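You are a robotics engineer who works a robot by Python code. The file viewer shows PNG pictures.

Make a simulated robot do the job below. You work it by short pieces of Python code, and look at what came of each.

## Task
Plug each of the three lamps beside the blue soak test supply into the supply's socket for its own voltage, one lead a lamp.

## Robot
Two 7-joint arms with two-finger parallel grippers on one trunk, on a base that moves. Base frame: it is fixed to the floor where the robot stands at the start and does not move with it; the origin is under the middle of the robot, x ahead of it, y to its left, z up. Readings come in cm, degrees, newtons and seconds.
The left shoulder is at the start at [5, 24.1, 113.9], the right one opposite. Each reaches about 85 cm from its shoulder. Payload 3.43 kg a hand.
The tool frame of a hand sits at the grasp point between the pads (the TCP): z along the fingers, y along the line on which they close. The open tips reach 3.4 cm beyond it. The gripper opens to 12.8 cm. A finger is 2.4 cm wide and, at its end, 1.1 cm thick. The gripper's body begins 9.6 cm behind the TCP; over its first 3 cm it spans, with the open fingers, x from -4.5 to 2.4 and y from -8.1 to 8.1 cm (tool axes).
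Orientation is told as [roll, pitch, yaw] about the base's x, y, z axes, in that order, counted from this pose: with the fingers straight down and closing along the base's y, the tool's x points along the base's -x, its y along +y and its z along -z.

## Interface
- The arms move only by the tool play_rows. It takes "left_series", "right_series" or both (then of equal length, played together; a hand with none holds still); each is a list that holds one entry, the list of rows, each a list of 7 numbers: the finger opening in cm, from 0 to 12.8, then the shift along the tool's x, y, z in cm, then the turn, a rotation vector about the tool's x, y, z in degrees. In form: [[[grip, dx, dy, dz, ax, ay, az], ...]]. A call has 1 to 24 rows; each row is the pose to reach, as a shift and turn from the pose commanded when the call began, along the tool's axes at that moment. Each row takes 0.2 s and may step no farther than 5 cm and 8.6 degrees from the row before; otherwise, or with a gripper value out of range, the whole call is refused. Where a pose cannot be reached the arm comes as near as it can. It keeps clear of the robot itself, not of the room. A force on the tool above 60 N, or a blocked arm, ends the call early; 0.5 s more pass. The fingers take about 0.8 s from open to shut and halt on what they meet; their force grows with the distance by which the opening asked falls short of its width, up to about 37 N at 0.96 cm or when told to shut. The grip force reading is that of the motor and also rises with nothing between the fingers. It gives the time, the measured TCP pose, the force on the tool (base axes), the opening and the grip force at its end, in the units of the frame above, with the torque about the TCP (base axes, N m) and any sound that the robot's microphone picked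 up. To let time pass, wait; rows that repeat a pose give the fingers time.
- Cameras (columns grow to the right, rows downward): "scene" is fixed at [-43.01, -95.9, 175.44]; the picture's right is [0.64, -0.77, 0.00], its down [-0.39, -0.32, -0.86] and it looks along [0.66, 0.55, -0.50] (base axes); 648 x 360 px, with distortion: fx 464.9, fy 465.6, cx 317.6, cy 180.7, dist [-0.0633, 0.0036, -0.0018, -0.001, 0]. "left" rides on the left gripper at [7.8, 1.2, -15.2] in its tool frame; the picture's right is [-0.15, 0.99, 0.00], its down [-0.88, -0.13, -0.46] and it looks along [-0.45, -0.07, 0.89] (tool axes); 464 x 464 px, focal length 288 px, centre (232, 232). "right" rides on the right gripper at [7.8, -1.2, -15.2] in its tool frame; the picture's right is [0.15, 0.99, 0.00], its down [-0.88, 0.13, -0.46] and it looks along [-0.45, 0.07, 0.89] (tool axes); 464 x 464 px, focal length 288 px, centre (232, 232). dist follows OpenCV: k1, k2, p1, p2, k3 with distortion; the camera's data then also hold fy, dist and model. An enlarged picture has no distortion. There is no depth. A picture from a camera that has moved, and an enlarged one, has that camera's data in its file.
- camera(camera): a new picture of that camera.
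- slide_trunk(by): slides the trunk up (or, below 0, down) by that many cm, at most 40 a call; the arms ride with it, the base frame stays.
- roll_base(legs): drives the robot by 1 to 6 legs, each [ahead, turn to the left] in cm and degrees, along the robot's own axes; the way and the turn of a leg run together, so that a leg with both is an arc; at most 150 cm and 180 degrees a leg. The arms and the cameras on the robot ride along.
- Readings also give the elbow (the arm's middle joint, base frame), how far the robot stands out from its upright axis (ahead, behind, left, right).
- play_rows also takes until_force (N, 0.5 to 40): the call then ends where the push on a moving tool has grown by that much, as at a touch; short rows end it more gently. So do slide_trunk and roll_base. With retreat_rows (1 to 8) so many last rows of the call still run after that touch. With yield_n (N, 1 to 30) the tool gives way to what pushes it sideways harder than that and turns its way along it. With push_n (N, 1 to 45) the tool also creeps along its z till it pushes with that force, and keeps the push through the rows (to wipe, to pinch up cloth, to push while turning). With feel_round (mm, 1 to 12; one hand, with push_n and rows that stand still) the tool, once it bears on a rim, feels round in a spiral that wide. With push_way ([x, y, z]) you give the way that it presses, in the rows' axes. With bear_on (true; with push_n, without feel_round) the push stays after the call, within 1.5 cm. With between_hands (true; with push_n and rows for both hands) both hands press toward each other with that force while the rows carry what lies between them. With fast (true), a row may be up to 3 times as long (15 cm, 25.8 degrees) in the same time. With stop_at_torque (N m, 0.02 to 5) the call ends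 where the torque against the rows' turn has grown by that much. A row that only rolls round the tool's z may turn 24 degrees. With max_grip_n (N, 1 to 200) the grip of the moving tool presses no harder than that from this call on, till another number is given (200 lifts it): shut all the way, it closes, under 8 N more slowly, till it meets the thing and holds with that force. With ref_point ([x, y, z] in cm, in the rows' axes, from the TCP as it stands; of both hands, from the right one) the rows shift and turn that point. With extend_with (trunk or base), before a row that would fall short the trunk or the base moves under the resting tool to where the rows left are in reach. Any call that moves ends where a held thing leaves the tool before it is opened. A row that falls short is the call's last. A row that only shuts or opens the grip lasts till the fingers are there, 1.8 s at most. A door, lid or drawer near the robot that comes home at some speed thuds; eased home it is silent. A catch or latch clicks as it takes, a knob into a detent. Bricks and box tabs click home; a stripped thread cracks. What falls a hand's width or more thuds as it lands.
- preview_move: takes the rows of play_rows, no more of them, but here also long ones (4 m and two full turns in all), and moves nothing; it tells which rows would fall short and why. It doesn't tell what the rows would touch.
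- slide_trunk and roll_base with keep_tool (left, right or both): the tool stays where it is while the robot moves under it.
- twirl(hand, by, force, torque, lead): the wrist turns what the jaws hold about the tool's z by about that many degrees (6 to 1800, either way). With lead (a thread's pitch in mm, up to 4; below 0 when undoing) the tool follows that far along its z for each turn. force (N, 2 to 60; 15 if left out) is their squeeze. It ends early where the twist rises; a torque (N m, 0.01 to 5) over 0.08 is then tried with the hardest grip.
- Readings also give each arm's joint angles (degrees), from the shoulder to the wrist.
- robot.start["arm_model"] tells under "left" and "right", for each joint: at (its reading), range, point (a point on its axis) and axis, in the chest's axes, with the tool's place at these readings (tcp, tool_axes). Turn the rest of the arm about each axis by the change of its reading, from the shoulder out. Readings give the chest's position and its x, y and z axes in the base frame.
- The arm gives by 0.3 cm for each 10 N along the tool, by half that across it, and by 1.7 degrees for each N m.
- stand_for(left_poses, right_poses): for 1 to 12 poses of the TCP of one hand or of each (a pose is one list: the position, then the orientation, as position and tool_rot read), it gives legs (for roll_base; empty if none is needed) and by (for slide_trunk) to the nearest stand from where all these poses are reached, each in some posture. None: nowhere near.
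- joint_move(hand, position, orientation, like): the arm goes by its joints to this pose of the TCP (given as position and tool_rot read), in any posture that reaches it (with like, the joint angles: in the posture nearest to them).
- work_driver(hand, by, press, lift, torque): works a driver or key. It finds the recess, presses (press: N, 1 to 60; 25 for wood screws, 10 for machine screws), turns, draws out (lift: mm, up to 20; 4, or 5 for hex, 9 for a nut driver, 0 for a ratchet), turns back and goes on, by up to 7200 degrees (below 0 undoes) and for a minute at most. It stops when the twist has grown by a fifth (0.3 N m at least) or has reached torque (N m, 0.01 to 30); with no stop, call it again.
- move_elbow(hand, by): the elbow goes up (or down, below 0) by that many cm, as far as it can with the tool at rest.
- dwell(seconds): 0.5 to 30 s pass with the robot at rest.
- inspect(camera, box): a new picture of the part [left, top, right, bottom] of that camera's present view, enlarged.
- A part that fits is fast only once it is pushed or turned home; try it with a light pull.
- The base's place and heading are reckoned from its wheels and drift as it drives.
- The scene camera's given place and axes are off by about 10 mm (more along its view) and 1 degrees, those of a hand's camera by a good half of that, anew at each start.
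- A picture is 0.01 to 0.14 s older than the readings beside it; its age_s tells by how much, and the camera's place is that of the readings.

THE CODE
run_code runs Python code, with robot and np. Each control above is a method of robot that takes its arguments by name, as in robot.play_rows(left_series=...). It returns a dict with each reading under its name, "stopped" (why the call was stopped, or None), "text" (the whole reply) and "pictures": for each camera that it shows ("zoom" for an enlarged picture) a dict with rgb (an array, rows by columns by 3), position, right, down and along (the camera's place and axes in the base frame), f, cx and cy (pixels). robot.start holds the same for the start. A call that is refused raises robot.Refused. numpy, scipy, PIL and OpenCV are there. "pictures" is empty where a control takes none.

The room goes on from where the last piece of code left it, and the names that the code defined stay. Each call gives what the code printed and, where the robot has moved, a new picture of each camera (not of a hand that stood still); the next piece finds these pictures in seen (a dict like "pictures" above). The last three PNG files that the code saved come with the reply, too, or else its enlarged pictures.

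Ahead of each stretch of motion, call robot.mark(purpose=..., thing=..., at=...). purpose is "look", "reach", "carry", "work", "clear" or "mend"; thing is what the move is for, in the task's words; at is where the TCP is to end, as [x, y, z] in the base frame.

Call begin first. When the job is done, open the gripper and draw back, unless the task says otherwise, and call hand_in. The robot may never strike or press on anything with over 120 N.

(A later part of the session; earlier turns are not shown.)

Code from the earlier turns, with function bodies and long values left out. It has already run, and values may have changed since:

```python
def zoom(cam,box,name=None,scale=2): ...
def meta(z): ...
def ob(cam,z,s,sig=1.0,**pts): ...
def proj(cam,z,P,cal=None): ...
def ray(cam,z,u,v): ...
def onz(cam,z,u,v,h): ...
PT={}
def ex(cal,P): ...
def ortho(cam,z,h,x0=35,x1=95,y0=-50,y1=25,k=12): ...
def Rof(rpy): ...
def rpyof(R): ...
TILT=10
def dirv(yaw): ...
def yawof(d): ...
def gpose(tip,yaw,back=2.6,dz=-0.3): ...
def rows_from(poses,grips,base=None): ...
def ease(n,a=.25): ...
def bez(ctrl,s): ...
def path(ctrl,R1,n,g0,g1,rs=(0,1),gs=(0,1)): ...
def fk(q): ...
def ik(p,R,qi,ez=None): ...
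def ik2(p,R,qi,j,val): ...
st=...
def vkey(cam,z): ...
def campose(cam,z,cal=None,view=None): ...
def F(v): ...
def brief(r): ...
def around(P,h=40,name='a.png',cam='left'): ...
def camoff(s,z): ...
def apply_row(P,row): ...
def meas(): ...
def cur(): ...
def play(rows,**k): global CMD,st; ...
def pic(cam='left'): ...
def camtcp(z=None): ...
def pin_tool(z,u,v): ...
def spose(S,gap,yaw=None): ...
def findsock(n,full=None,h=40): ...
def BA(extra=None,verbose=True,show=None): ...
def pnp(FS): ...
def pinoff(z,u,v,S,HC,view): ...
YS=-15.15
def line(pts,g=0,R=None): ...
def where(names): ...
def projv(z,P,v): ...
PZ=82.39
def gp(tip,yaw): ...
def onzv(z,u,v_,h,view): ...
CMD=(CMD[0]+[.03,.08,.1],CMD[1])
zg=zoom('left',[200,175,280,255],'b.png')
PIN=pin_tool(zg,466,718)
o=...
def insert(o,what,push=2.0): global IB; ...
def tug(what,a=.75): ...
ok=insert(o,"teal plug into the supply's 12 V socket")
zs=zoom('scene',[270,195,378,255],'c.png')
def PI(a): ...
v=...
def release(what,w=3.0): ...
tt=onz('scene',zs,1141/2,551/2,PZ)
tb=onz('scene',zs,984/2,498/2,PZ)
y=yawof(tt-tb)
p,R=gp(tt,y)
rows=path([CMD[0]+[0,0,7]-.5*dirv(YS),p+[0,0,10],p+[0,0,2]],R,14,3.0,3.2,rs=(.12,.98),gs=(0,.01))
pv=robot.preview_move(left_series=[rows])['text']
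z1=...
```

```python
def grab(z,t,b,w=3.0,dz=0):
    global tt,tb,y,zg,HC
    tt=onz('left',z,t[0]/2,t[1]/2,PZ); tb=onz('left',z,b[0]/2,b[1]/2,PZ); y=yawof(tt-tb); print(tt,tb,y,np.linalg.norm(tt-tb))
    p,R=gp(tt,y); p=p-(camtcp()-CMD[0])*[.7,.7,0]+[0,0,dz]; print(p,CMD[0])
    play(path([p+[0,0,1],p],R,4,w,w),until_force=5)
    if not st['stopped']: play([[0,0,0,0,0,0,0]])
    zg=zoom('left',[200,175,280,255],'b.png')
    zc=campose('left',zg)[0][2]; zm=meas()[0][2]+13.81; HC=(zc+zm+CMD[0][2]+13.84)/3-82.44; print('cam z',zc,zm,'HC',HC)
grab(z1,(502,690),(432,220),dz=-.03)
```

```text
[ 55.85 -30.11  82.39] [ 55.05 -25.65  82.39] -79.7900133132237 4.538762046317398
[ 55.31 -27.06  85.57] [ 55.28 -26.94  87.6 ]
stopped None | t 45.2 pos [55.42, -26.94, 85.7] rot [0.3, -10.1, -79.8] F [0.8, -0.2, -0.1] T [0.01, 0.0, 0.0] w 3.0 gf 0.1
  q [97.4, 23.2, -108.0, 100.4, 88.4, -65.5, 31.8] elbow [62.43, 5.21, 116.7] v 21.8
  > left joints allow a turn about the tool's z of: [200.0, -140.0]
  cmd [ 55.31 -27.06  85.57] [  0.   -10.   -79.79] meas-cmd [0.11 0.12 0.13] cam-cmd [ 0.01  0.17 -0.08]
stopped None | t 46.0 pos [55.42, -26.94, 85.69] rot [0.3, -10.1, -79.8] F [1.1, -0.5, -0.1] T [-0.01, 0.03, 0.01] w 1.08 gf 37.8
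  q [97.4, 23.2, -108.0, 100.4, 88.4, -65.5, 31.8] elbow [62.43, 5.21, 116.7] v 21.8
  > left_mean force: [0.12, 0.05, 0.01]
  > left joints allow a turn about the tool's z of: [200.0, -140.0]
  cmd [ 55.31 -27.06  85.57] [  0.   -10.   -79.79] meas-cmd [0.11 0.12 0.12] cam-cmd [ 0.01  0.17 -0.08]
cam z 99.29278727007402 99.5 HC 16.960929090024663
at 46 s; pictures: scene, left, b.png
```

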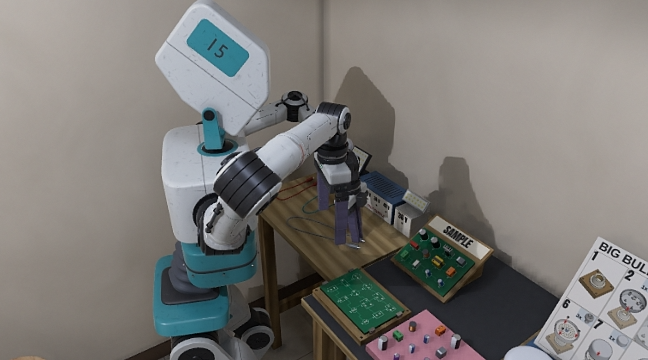

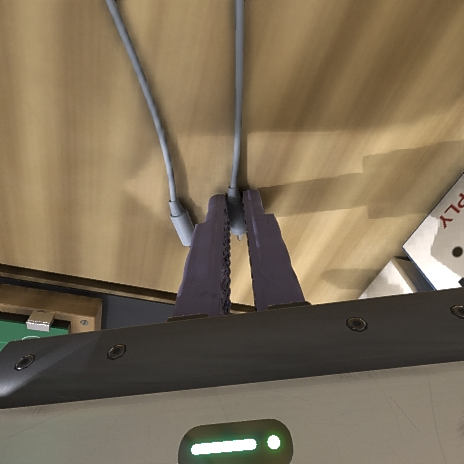

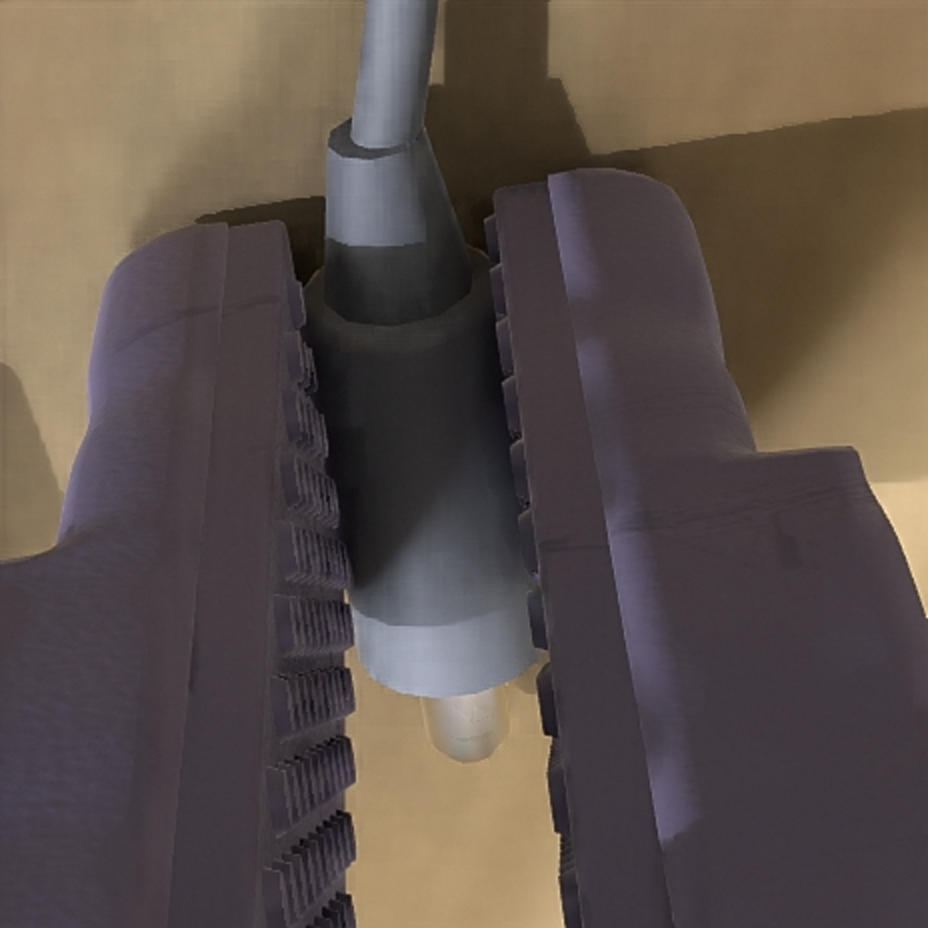

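```python
def carry(S,what,n,uv,ctrl=None,rs=(0.08,0.97)):
    global PIN,z1,v,zs
    pc_,Rc_=campose('left',zg); d=Rc_@[(uv[0]/2-zg['cx'])/zg['f'],(uv[1]/2-zg['cy'])/zg['f'],1]; c=pc_-d*HC/d[2]
    PIN=meas()[1].T@(c-camtcp(zg)); PIN[1]=-.06; print('PIN',PIN)
    p,R=spose(PT[S],0.7)
    rows=path((ctrl or [CMD[0]+[0,0,5],p-4*dirv(YS)+[0,0,1]])+[p],R,n,0,0,rs=rs)
    pv=robot.preview_move(left_series=[rows])['text']; print(pv)
    if 'short' in pv: return
    robot.mark(purpose='carry',thing=what,at=F(p))
    play(rows)
    v=where(FREE)
    z1=zoom('left',[200,195,280,275],'a.png'); print(projv(z1,PT[S],v))
    zs=around(PT[S],name='b.png',cam='scene'); print('scene socket',2*proj('scene',zs,PT[S]))
    o=pinoff(z1,uv[0],uv[1]-232,PT[S],HC,v)
    print('scene tip',2*proj('scene',zs,PT[S]-o[0]*dirv(YS)-o[1]*dirv(YS+90)-[0,0,o[2]]))
    return o
FREE=['S24','S36','S48','L36','L24']
HC=17.0
o=carry('S36',"grey lead to the supply's 36 V socket",13,(467,720))
```

```text
PIN [-2.38 -0.06  3.67]
every row is in reach
stopped None | t 49.0 pos [66.89, -22.55, 88.83] rot [-0.1, -10.1, -15.1] F [-0.3, -0.3, -0.7] T [0.01, 0.0, -0.01] w 1.08 gf 37.1
  q [102.5, 27.9, -110.5, 90.1, 91.1, -73.6, 80.4] elbow [62.5, 7.37, 119.27] v 23.9
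  > left joints allow a turn about the tool's z of: [250.0, -90.0]
  cmd [ 66.97 -22.72  88.92] [  0.   -10.   -15.15] meas-cmd [-0.08  0.17 -0.09] cam-cmd [-0.02  0.21  0.  ]
S24 found [234.45 236.6 ] off [5.29 5.88] area 1.02
S36 found [235.79 239.55] off [5.59 5.44] area 1.03
S48 found [235.54 235.32] off [5.52 5.26] area 1.03
L36 found [236.77 235.94] off [3.66 5.09] area 1.07
pnp [-0.07 -0.06  0.02  0.03  0.01 -0.02] res [ 0.49 -0.28 -0.38  0.07 -0.83  0.11  0.6   0.01]
[482.57 630.  ]
scene socket [637.55 358.99]
gap, left, up [ 0.91 -0.05  0.05]
scene tip [611.68 369.83]
at 49 s; pictures: scene, left, a.png, b.png
```

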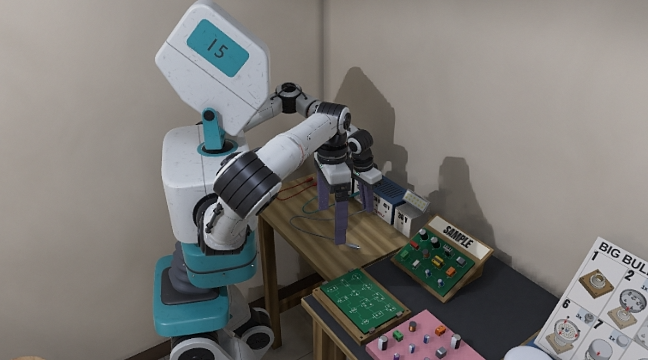

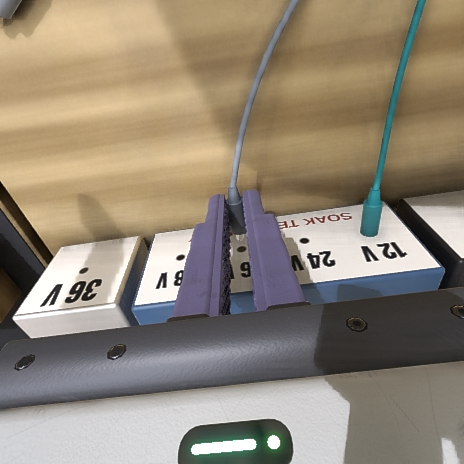

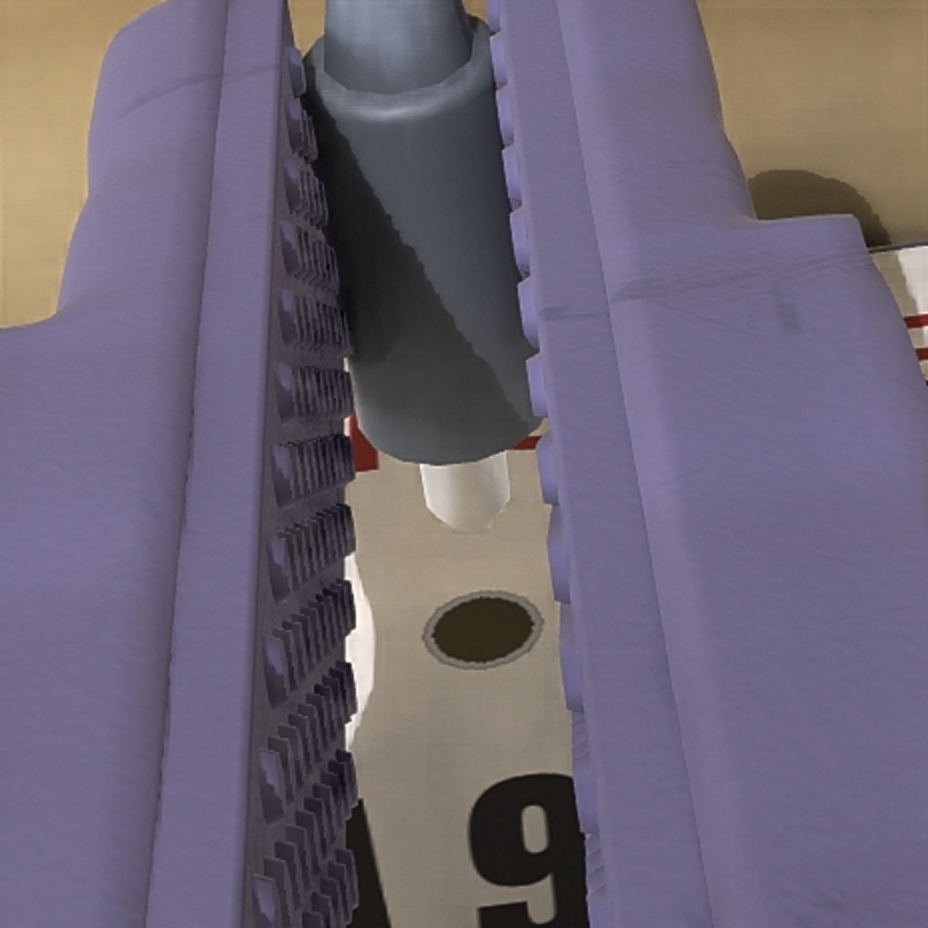

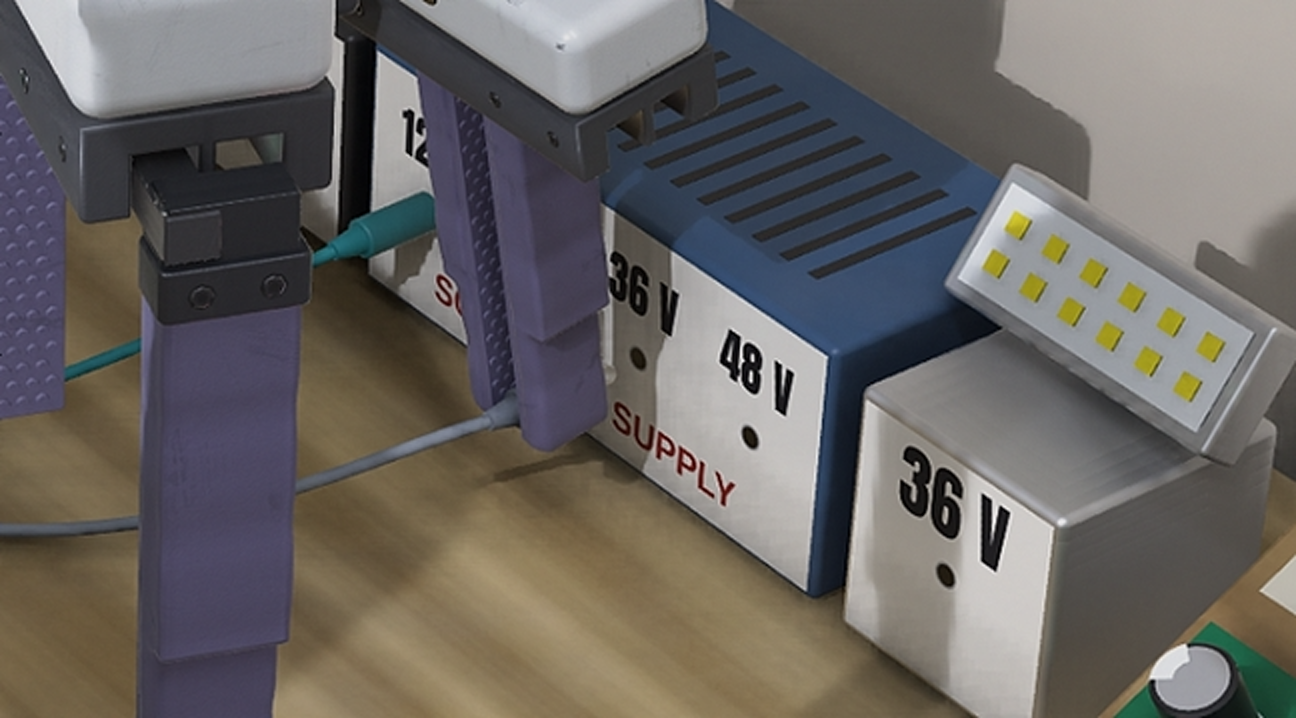

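```python
def insert(o,what,push=2.1):
    global IB
    IB=CMD[0]+o[0]*dirv(YS)+o[1]*dirv(YS+90)+[0,0,o[2]]
    robot.mark(purpose='work',thing=what,at=F(IB+.95*dirv(YS)))
    play(rows_from([PI(a) for a in (-o[0]*.7,-o[0]*.3,.05,.35)],[0]*4),until_force=7)
    f=np.array(st['left_force'])@dirv(YS)
    if st['stopped'] or f<-5: print('blocked early',f); return False
    play(rows_from([PI(a) for a in np.linspace(.7,push,5)],[0]*5),until_force=25)
    return 'snap' in st['text']
ok=insert(o+[0,0,.04],"grey plug into the supply's 36 V socket")
if ok: tug("grey plug in the supply")
z6=zoom('left',[200,195,280,275],'b.png')
v=where(['S24','S48','L36']); print(projv(z6,PT['S36'],v))
zs=zoom('scene',[275,200,383,260],'c.png')
zr=zoom('right',[344,140,464,260],'a.png')
```

```text
stopped None | t 50.1 pos [67.91, -22.99, 88.98] rot [0.1, -9.9, -15.0] F [-2.8, 2.9, 0.3] T [0.07, 0.08, 0.07] w 1.08 gf 37.2
  q [102.0, 27.1, -110.1, 87.0, 91.7, -74.1, 78.0] elbow [62.43, 7.32, 118.84] v 23.8
  > left joints allow a turn about the tool's z of: [250.0, -90.0]
  cmd [ 68.17 -23.11  89.01] [ -0.   -10.   -15.15] meas-cmd [-0.26  0.12 -0.03] cam-cmd [-0.19  0.07 -0.08]
stopped None | t 51.3 pos [68.8, -23.08, 89.19] rot [0.4, -9.5, -15.4] F [-20.2, 8.8, 3.6] T [0.22, 0.42, 0.13] w 1.08 gf 36.9
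  q [102.1, 26.0, -110.9, 83.7, 93.5, -73.9, 75.3] elbow [62.46, 6.86, 119.16] v 23.4
  > left joints allow a turn about the tool's z of: [240.0, -100.0]
  > heard: snap
  cmd [ 69.86 -23.56  89.01] [ -0.   -10.85 -15.15] meas-cmd [-1.06  0.48  0.18] cam-cmd [-1.11  0.44  0.05]
stopped None | t 52.1 pos [68.66, -23.21, 89.03] rot [0.1, -10.6, -15.0] F [3.4, 1.3, 2.0] T [0.02, -0.14, 0.06] w 1.08 gf 36.9
  q [102.4, 26.7, -111.0, 86.1, 91.8, -73.3, 77.5] elbow [62.22, 7.36, 119.16] v 23.8
  > left joints allow a turn about the tool's z of: [250.0, -90.0]
  cmd [ 68.56 -23.21  89.01] [  0.   -10.   -15.15] meas-cmd [0.1  0.   0.02] cam-cmd [0.1  0.1  0.02]
pull 2.942081736624942
S24 found [237.39 238.89] off [4.67 6.19] area 1.02
S48 found [239.59 240.57] off [4.86 6.89] area 1.02
L36 found [237.19 242.42] off [3.56 7.77] area 1.07
pnp [-0.06 -0.07  0.01  0.03  0.    0.05] res [ 0.24  0.17 -0.69  0.09  0.35 -0.38]
[454.61 400.17]
at 52 s; pictures: scene, left, b.png, c.png, a.png
```

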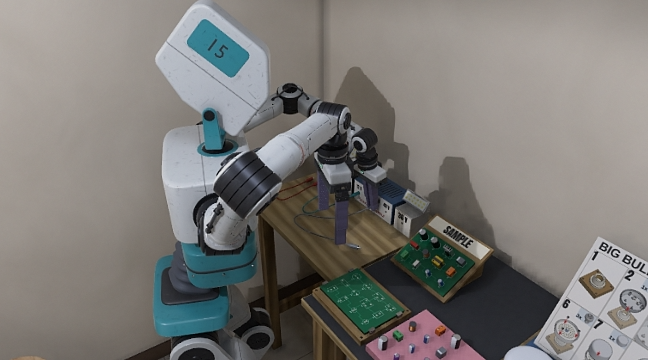

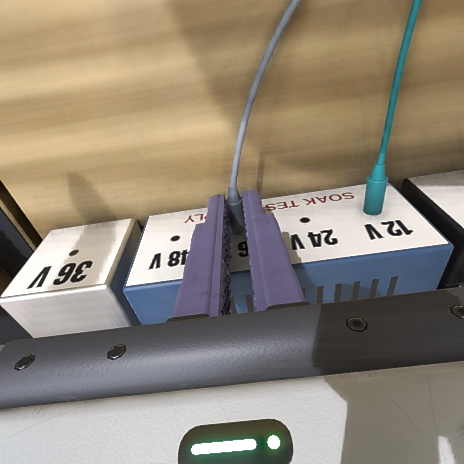

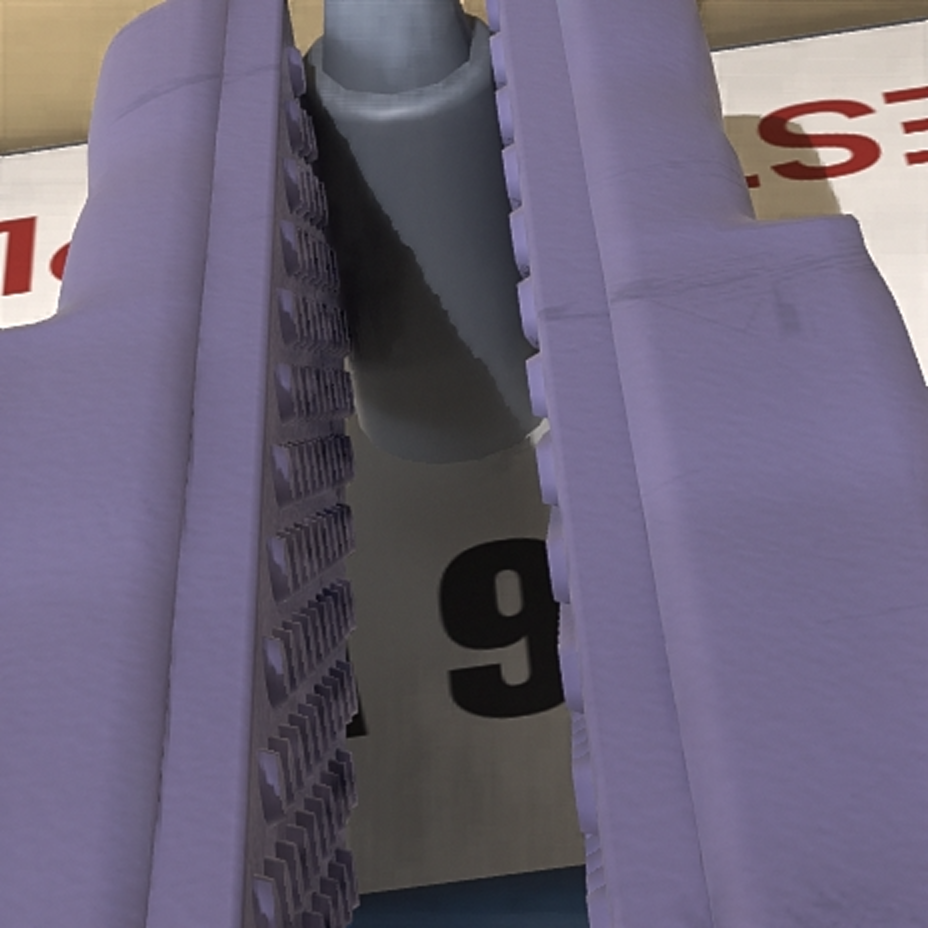

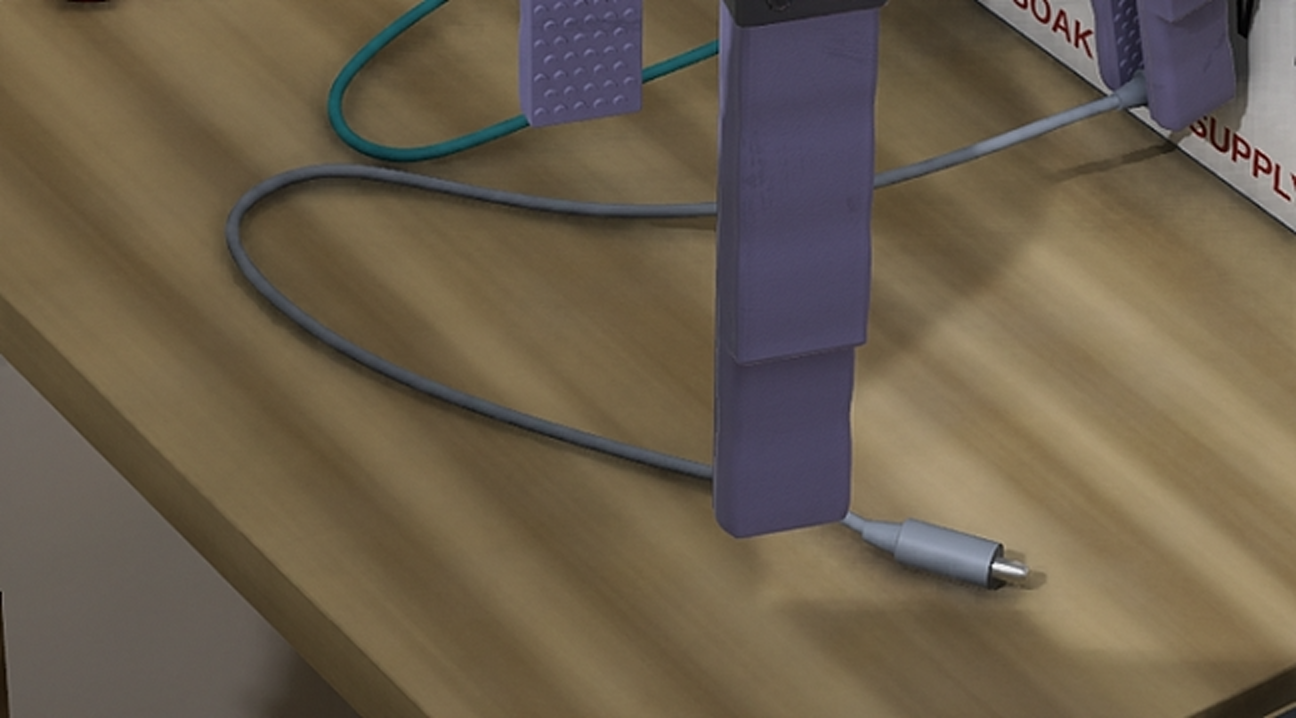

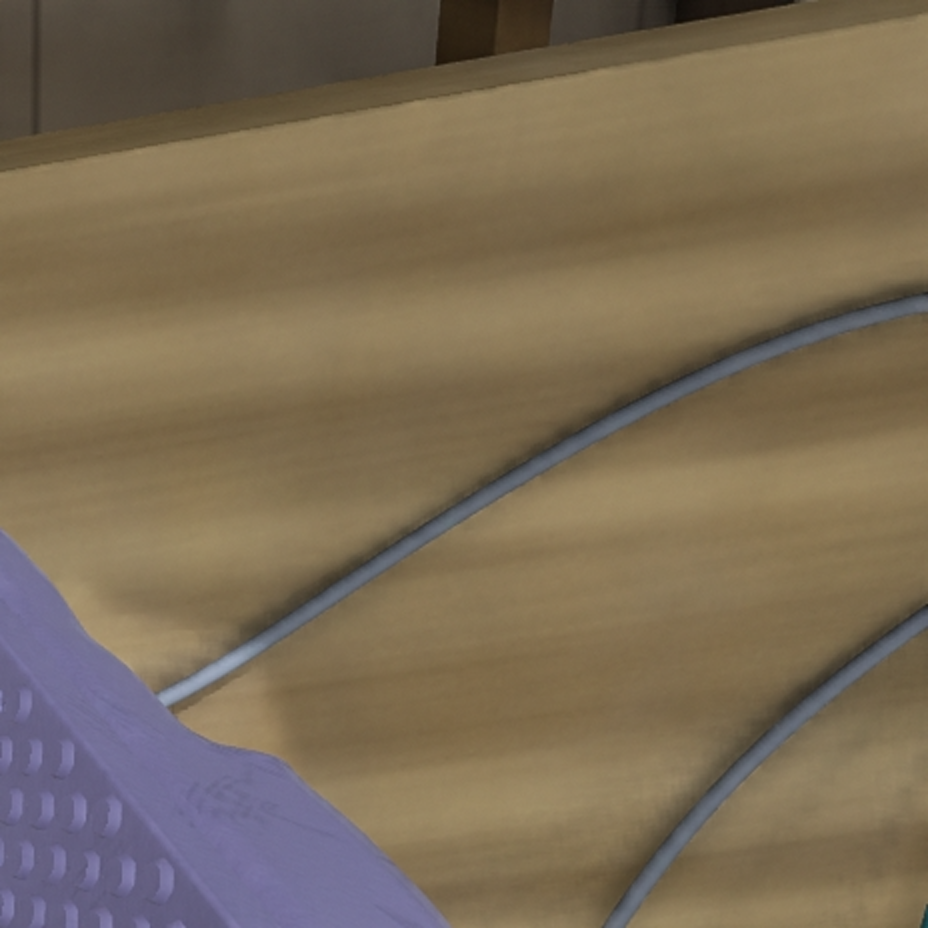

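```python
def reach(tt,tb,what,n,rs=(.12,.98)):
    global z1
    y=yawof(tt-tb); print(tt,tb,y); p,R=gp(tt,y)
    robot.mark(purpose='reach',thing=what,at=F(p))
    rows=path([CMD[0]+[0,0,7]-.5*dirv(YS),p+[0,0,10],p+[0,0,2]],R,n,3.0,3.0,rs=rs)
    pv=robot.preview_move(left_series=[rows])['text']; print(pv)
    if 'short' not in pv:
        play(rows)
        z1=around((tt+tb)/2,h=50,name='a.png'); print(2*proj('left',z1,tt),2*proj('left',z1,tb))
tt=onz('scene',zs,1029/2,573/2,PZ); tb=onz('scene',zs,863/2,529/2,PZ)
release('grey plug in the supply')
reach(tt,tb,'grey lead, second plug',14)
```

```text
stopped None | t 52.9 pos [68.53, -23.17, 88.84] rot [-0.1, -10.0, -15.0] F [0.3, 0.4, 0.1] T [0.0, -0.03, 0.01] w 3.01 gf 0.0
  q [102.2, 26.7, -110.8, 85.9, 92.3, -73.4, 77.3] elbow [62.61, 6.95, 119.03] v 23.5
  > left_mean force: [1.94, 0.17, 0.77]
  > left joints allow a turn about the tool's z of: [250.0, -90.0]
  cmd [ 68.56 -23.21  89.01] [  0.   -10.   -15.15] meas-cmd [-0.03  0.04 -0.17] cam-cmd [-0.15 -0.04 -0.17]
[ 52.22 -31.06  82.39] [ 50.88 -26.66  82.39] -73.05274161424293
every row is in reach
stopped None | t 56.2 pos [51.36, -27.85, 87.54] rot [0.0, -10.1, -72.9] F [0.3, -0.2, -0.6] T [0.0, 0.0, 0.03] w 3.01 gf 0.0
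  q [100.0, 18.8, -106.6, 103.6, 88.9, -67.7, 45.9] elbow [61.43, 3.02, 118.5] v 19.4
  > left joints allow a turn about the tool's z of: [210.0, -120.0]
  cmd [ 51.29 -28.01  87.6 ] [  0.   -10.   -73.05] meas-cmd [ 0.07  0.16 -0.06] cam-cmd [ 0.09  0.06 -0.09]
[502.47 693.58] [422.85 211.48]
at 56 s; pictures: scene, left, a.png
```

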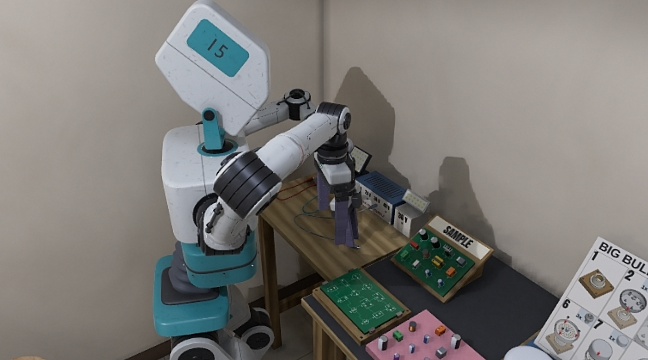

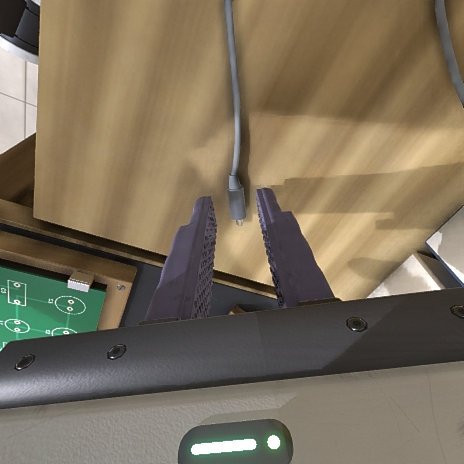

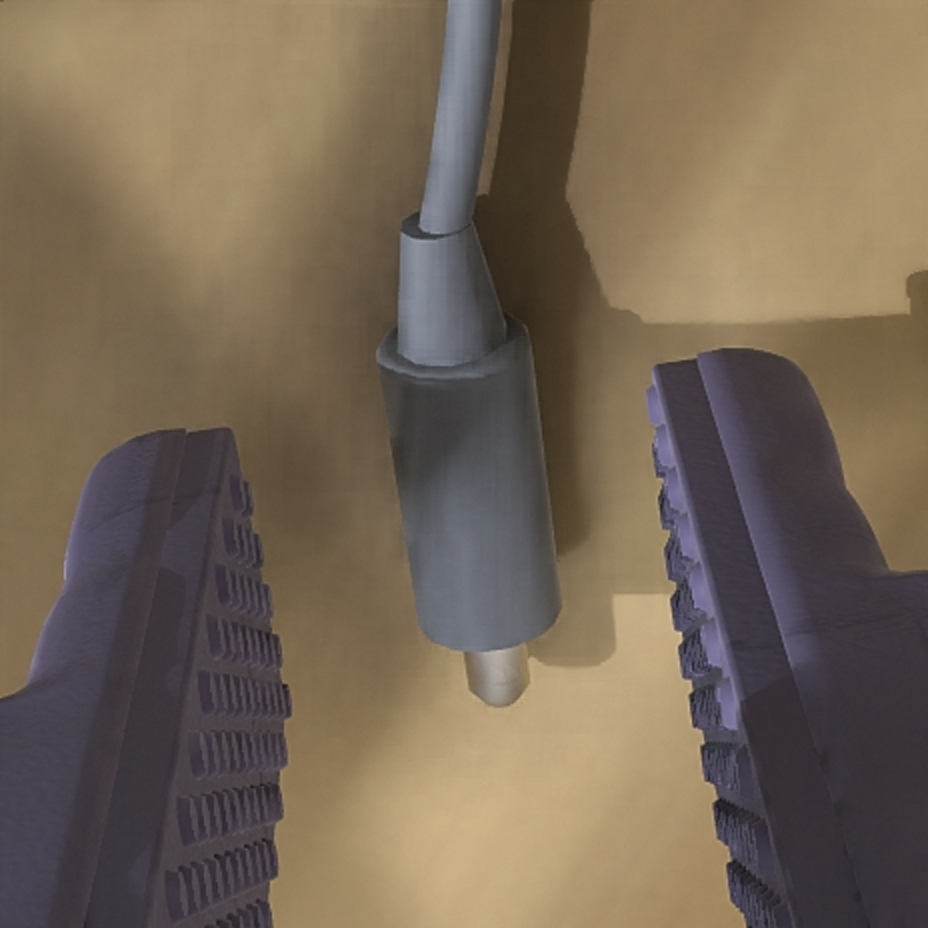

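```python
grab(z1,(500,701),(436,226),dz=-.03)
zoom('scene',[380,190,488,300],'a.png')
```

```text
[ 52.21 -31.14  82.39] [ 51.   -26.76  82.39] -74.48255798303121 4.545214033776299
[ 51.3  -28.11  85.57] [ 51.29 -28.01  87.6 ]
stopped None | t 57.5 pos [51.32, -28.25, 85.65] rot [-0.1, -10.1, -74.6] F [0.2, 0.2, 0.2] T [0.04, -0.01, -0.02] w 3.01 gf 0.1
  q [97.7, 18.1, -107.8, 102.7, 86.7, -66.2, 44.7] elbow [61.32, 2.32, 117.14] v 18.7
  > left joints allow a turn about the tool's z of: [210.0, -130.0]
  cmd [ 51.3  -28.11  85.57] [  0.   -10.   -74.48] meas-cmd [ 0.02 -0.14  0.08] cam-cmd [ 0.02 -0.    0.02]
stopped None | t 58.2 pos [51.14, -28.09, 85.54] rot [-0.1, -10.1, -74.6] F [-0.4, 0.0, 0.5] T [-0.05, -0.04, -0.05] w 1.09 gf 37.0
  q [97.7, 18.2, -107.8, 102.9, 86.6, -66.2, 44.9] elbow [61.08, 2.56, 117.24] v 18.9
  > left_mean force: [-0.41, -0.14, 0.34]
  > left joints allow a turn about the tool's z of: [210.0, -130.0]
  cmd [ 51.3  -28.11  85.57] [  0.   -10.   -74.48] meas-cmd [-0.16  0.02 -0.03] cam-cmd [-0.07  0.1  -0.  ]
cam z 99.36609429709355 99.35000000000001 HC 16.93536476569784
at 58 s; pictures: scene, left, b.png, a.png
```

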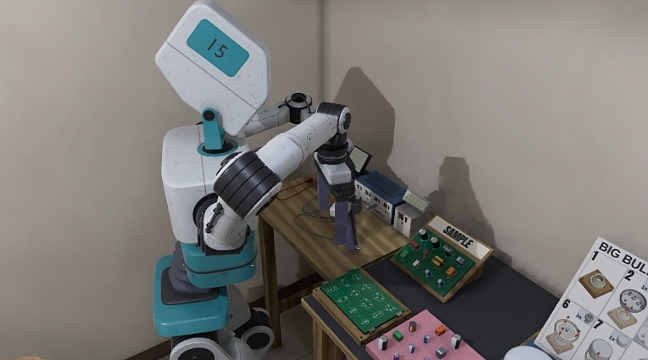

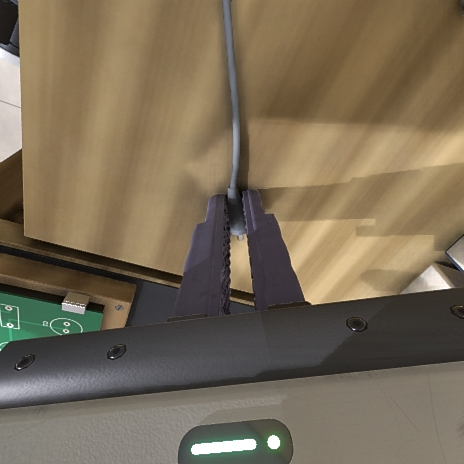

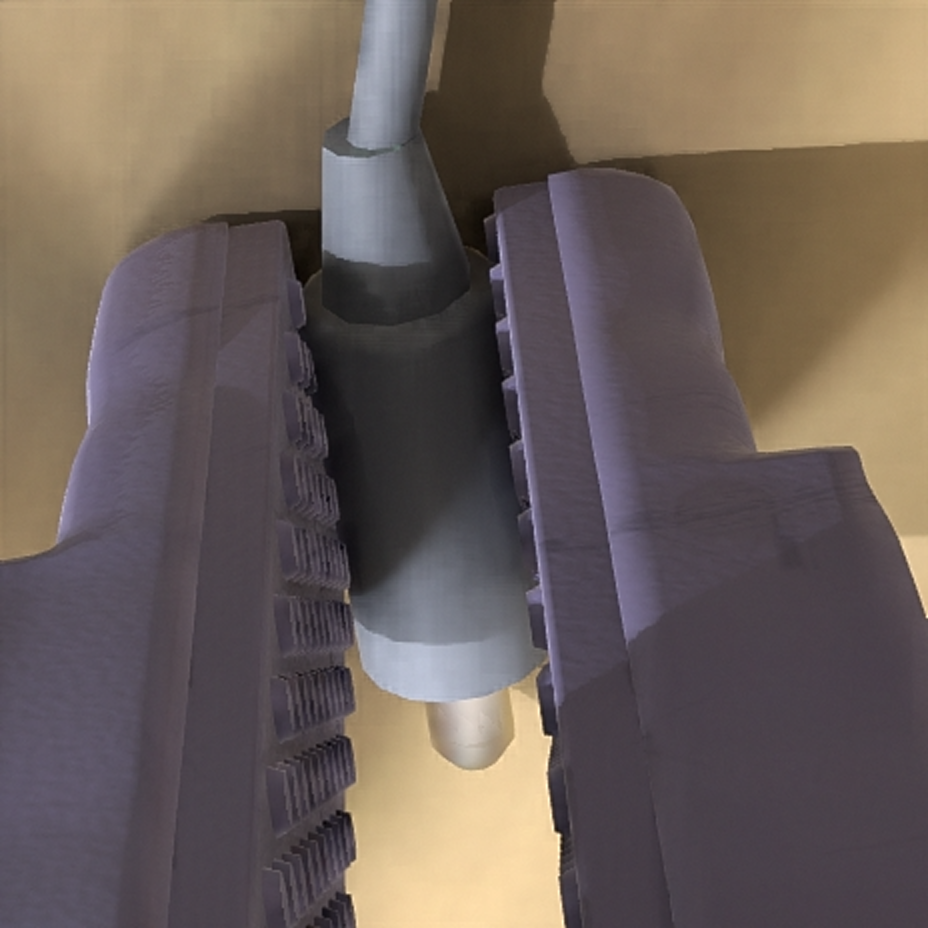

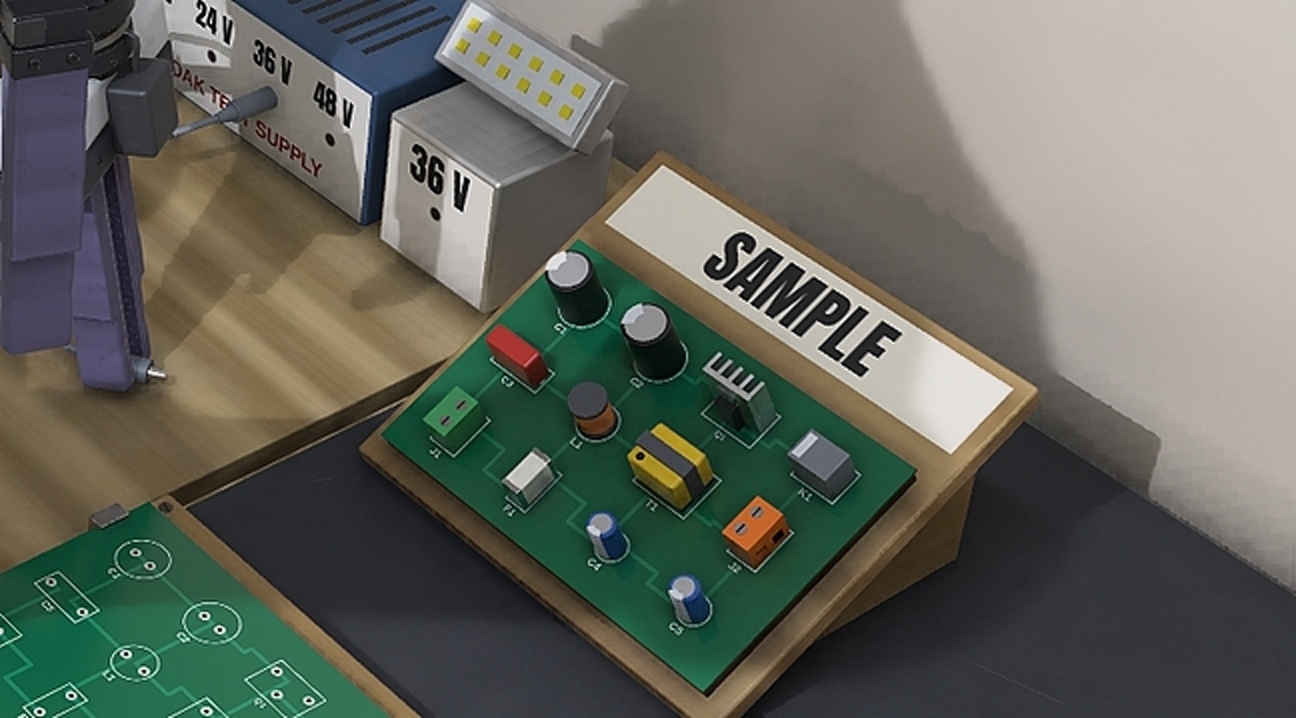

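```python
FREE=['S24','S48','L36']; HC=16.97
o=carry('L36',"grey lead to the 36 V lamp",13,(471,727))
```

```text
PIN [-2.36 -0.06  3.64]
every row is in reach
stopped None | t 61.3 pos [63.65, -34.83, 88.78] rot [0.0, -10.0, -15.2] F [-0.2, 0.0, -1.0] T [-0.02, -0.01, -0.02] w 1.09 gf 36.7
  q [97.7, 4.3, -107.1, 63.5, 94.5, -76.5, 77.5] elbow [58.12, -4.42, 117.45] v 11.4
  > left joints allow a turn about the tool's z of: [250.0, -90.0]
  cmd [ 63.68 -35.01  88.88] [  0.   -10.   -15.15] meas-cmd [-0.03  0.18 -0.1 ] cam-cmd [ 0.01  0.19 -0.02]
S48 found [243.45 245.82] off [12.27 13.97] area 1.03
L36 found [247.31 247.46] off [12.7  13.92] area 1.02
pnp [-0.14 -0.16 -0.02  0.06 -0.05  0.01] res [ 0.15  0.03 -0.39 -0.29]
[493.99 645.27]
scene socket [643.67 359.13]
gap, left, up [ 0.97 -0.01  0.08]
scene tip [616.55 373.23]
at 61 s; pictures: scene, left, a.png, b.png
```

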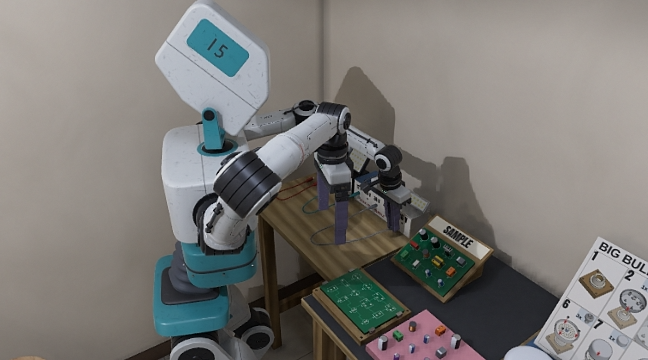

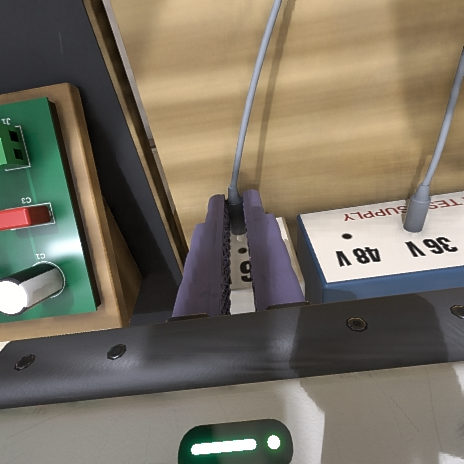

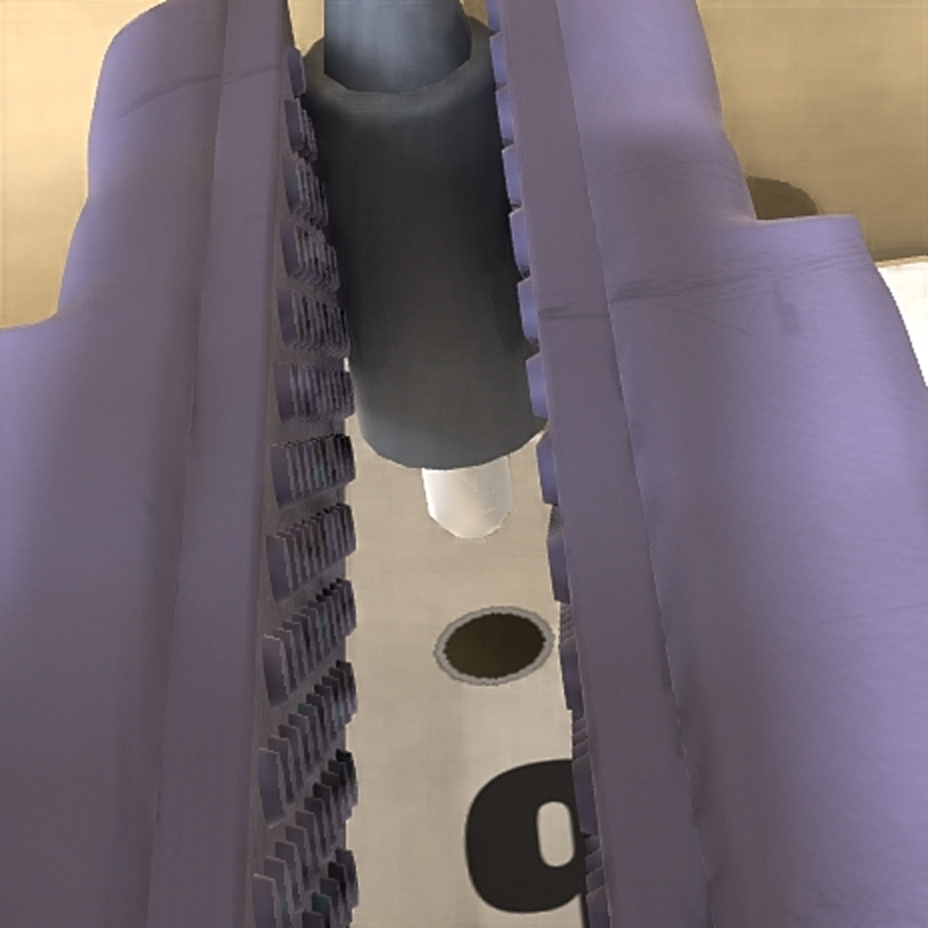

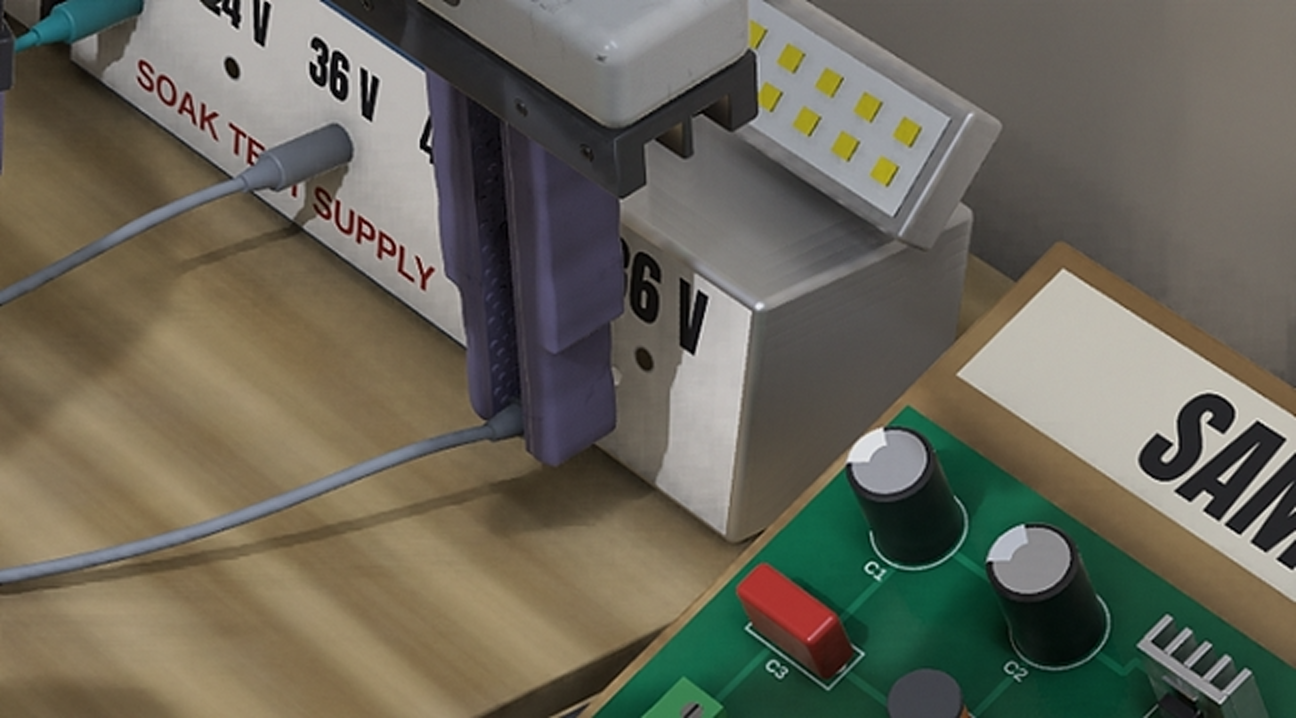

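```python
ok=insert(o+[0,.04,.03],"grey plug into the 36 V lamp",push=2.15)
if ok: tug("grey plug in the 36 V lamp",a=.7)
z6=zoom('left',[200,195,280,275],'b.png')
v=where(['S48']); print(projv(z6,PT['L36'],v))
```

```text
stopped None | t 62.6 pos [64.75, -35.2, 88.93] rot [-0.3, -9.7, -15.4] F [-3.0, -1.0, -0.4] T [-0.07, 0.08, -0.09] w 1.09 gf 36.9
  q [97.0, 3.8, -106.5, 60.0, 94.8, -76.9, 74.4] elbow [57.9, -4.45, 117.12] v 11.3
  > left joints allow a turn about the tool's z of: [240.0, -100.0]
  cmd [ 64.95 -35.33  88.99] [  0.   -10.   -15.15] meas-cmd [-0.2   0.13 -0.06] cam-cmd [-0.28  0.05 -0.09]
stopped None | t 63.9 pos [65.57, -35.58, 89.0] rot [0.7, -9.0, -15.4] F [-18.7, 10.9, -2.0] T [0.28, 0.59, 0.21] w 1.09 gf 36.8
  q [96.0, 1.8, -105.9, 54.5, 95.5, -78.5, 70.8] elbow [57.26, -5.43, 116.27] v 10.2
  > left joints allow a turn about the tool's z of: [240.0, -100.0]
  > heard: snap
  cmd [ 66.69 -35.8   88.99] [  0.   -10.87 -15.15] meas-cmd [-1.12  0.22  0.01] cam-cmd [-1.17  0.34 -0.03]
stopped None | t 64.7 pos [65.55, -35.44, 88.86] rot [0.2, -10.2, -15.4] F [1.9, -1.1, -3.6] T [0.01, 0.01, -0.02] w 1.09 gf 37.4
  q [97.6, 2.9, -108.0, 58.2, 95.9, -76.3, 73.4] elbow [57.66, -4.68, 117.44] v 11.0
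  > left joints allow a turn about the tool's z of: [240.0, -100.0]
  cmd [ 65.29 -35.42  88.99] [ -0.   -10.   -15.15] meas-cmd [ 0.26 -0.02 -0.13] cam-cmd [ 0.05 -0.17  0.09]
pull 2.121447004876982
S48 found [225.15 250.29] off [-8.46 15.87] area 1.04
pnp [ 0.07 -0.16 -0.04  0.06  0.03 -0.02] res [ 0.11 -0.26]
[464.9  402.16]
at 65 s; pictures: scene, left, b.png
```

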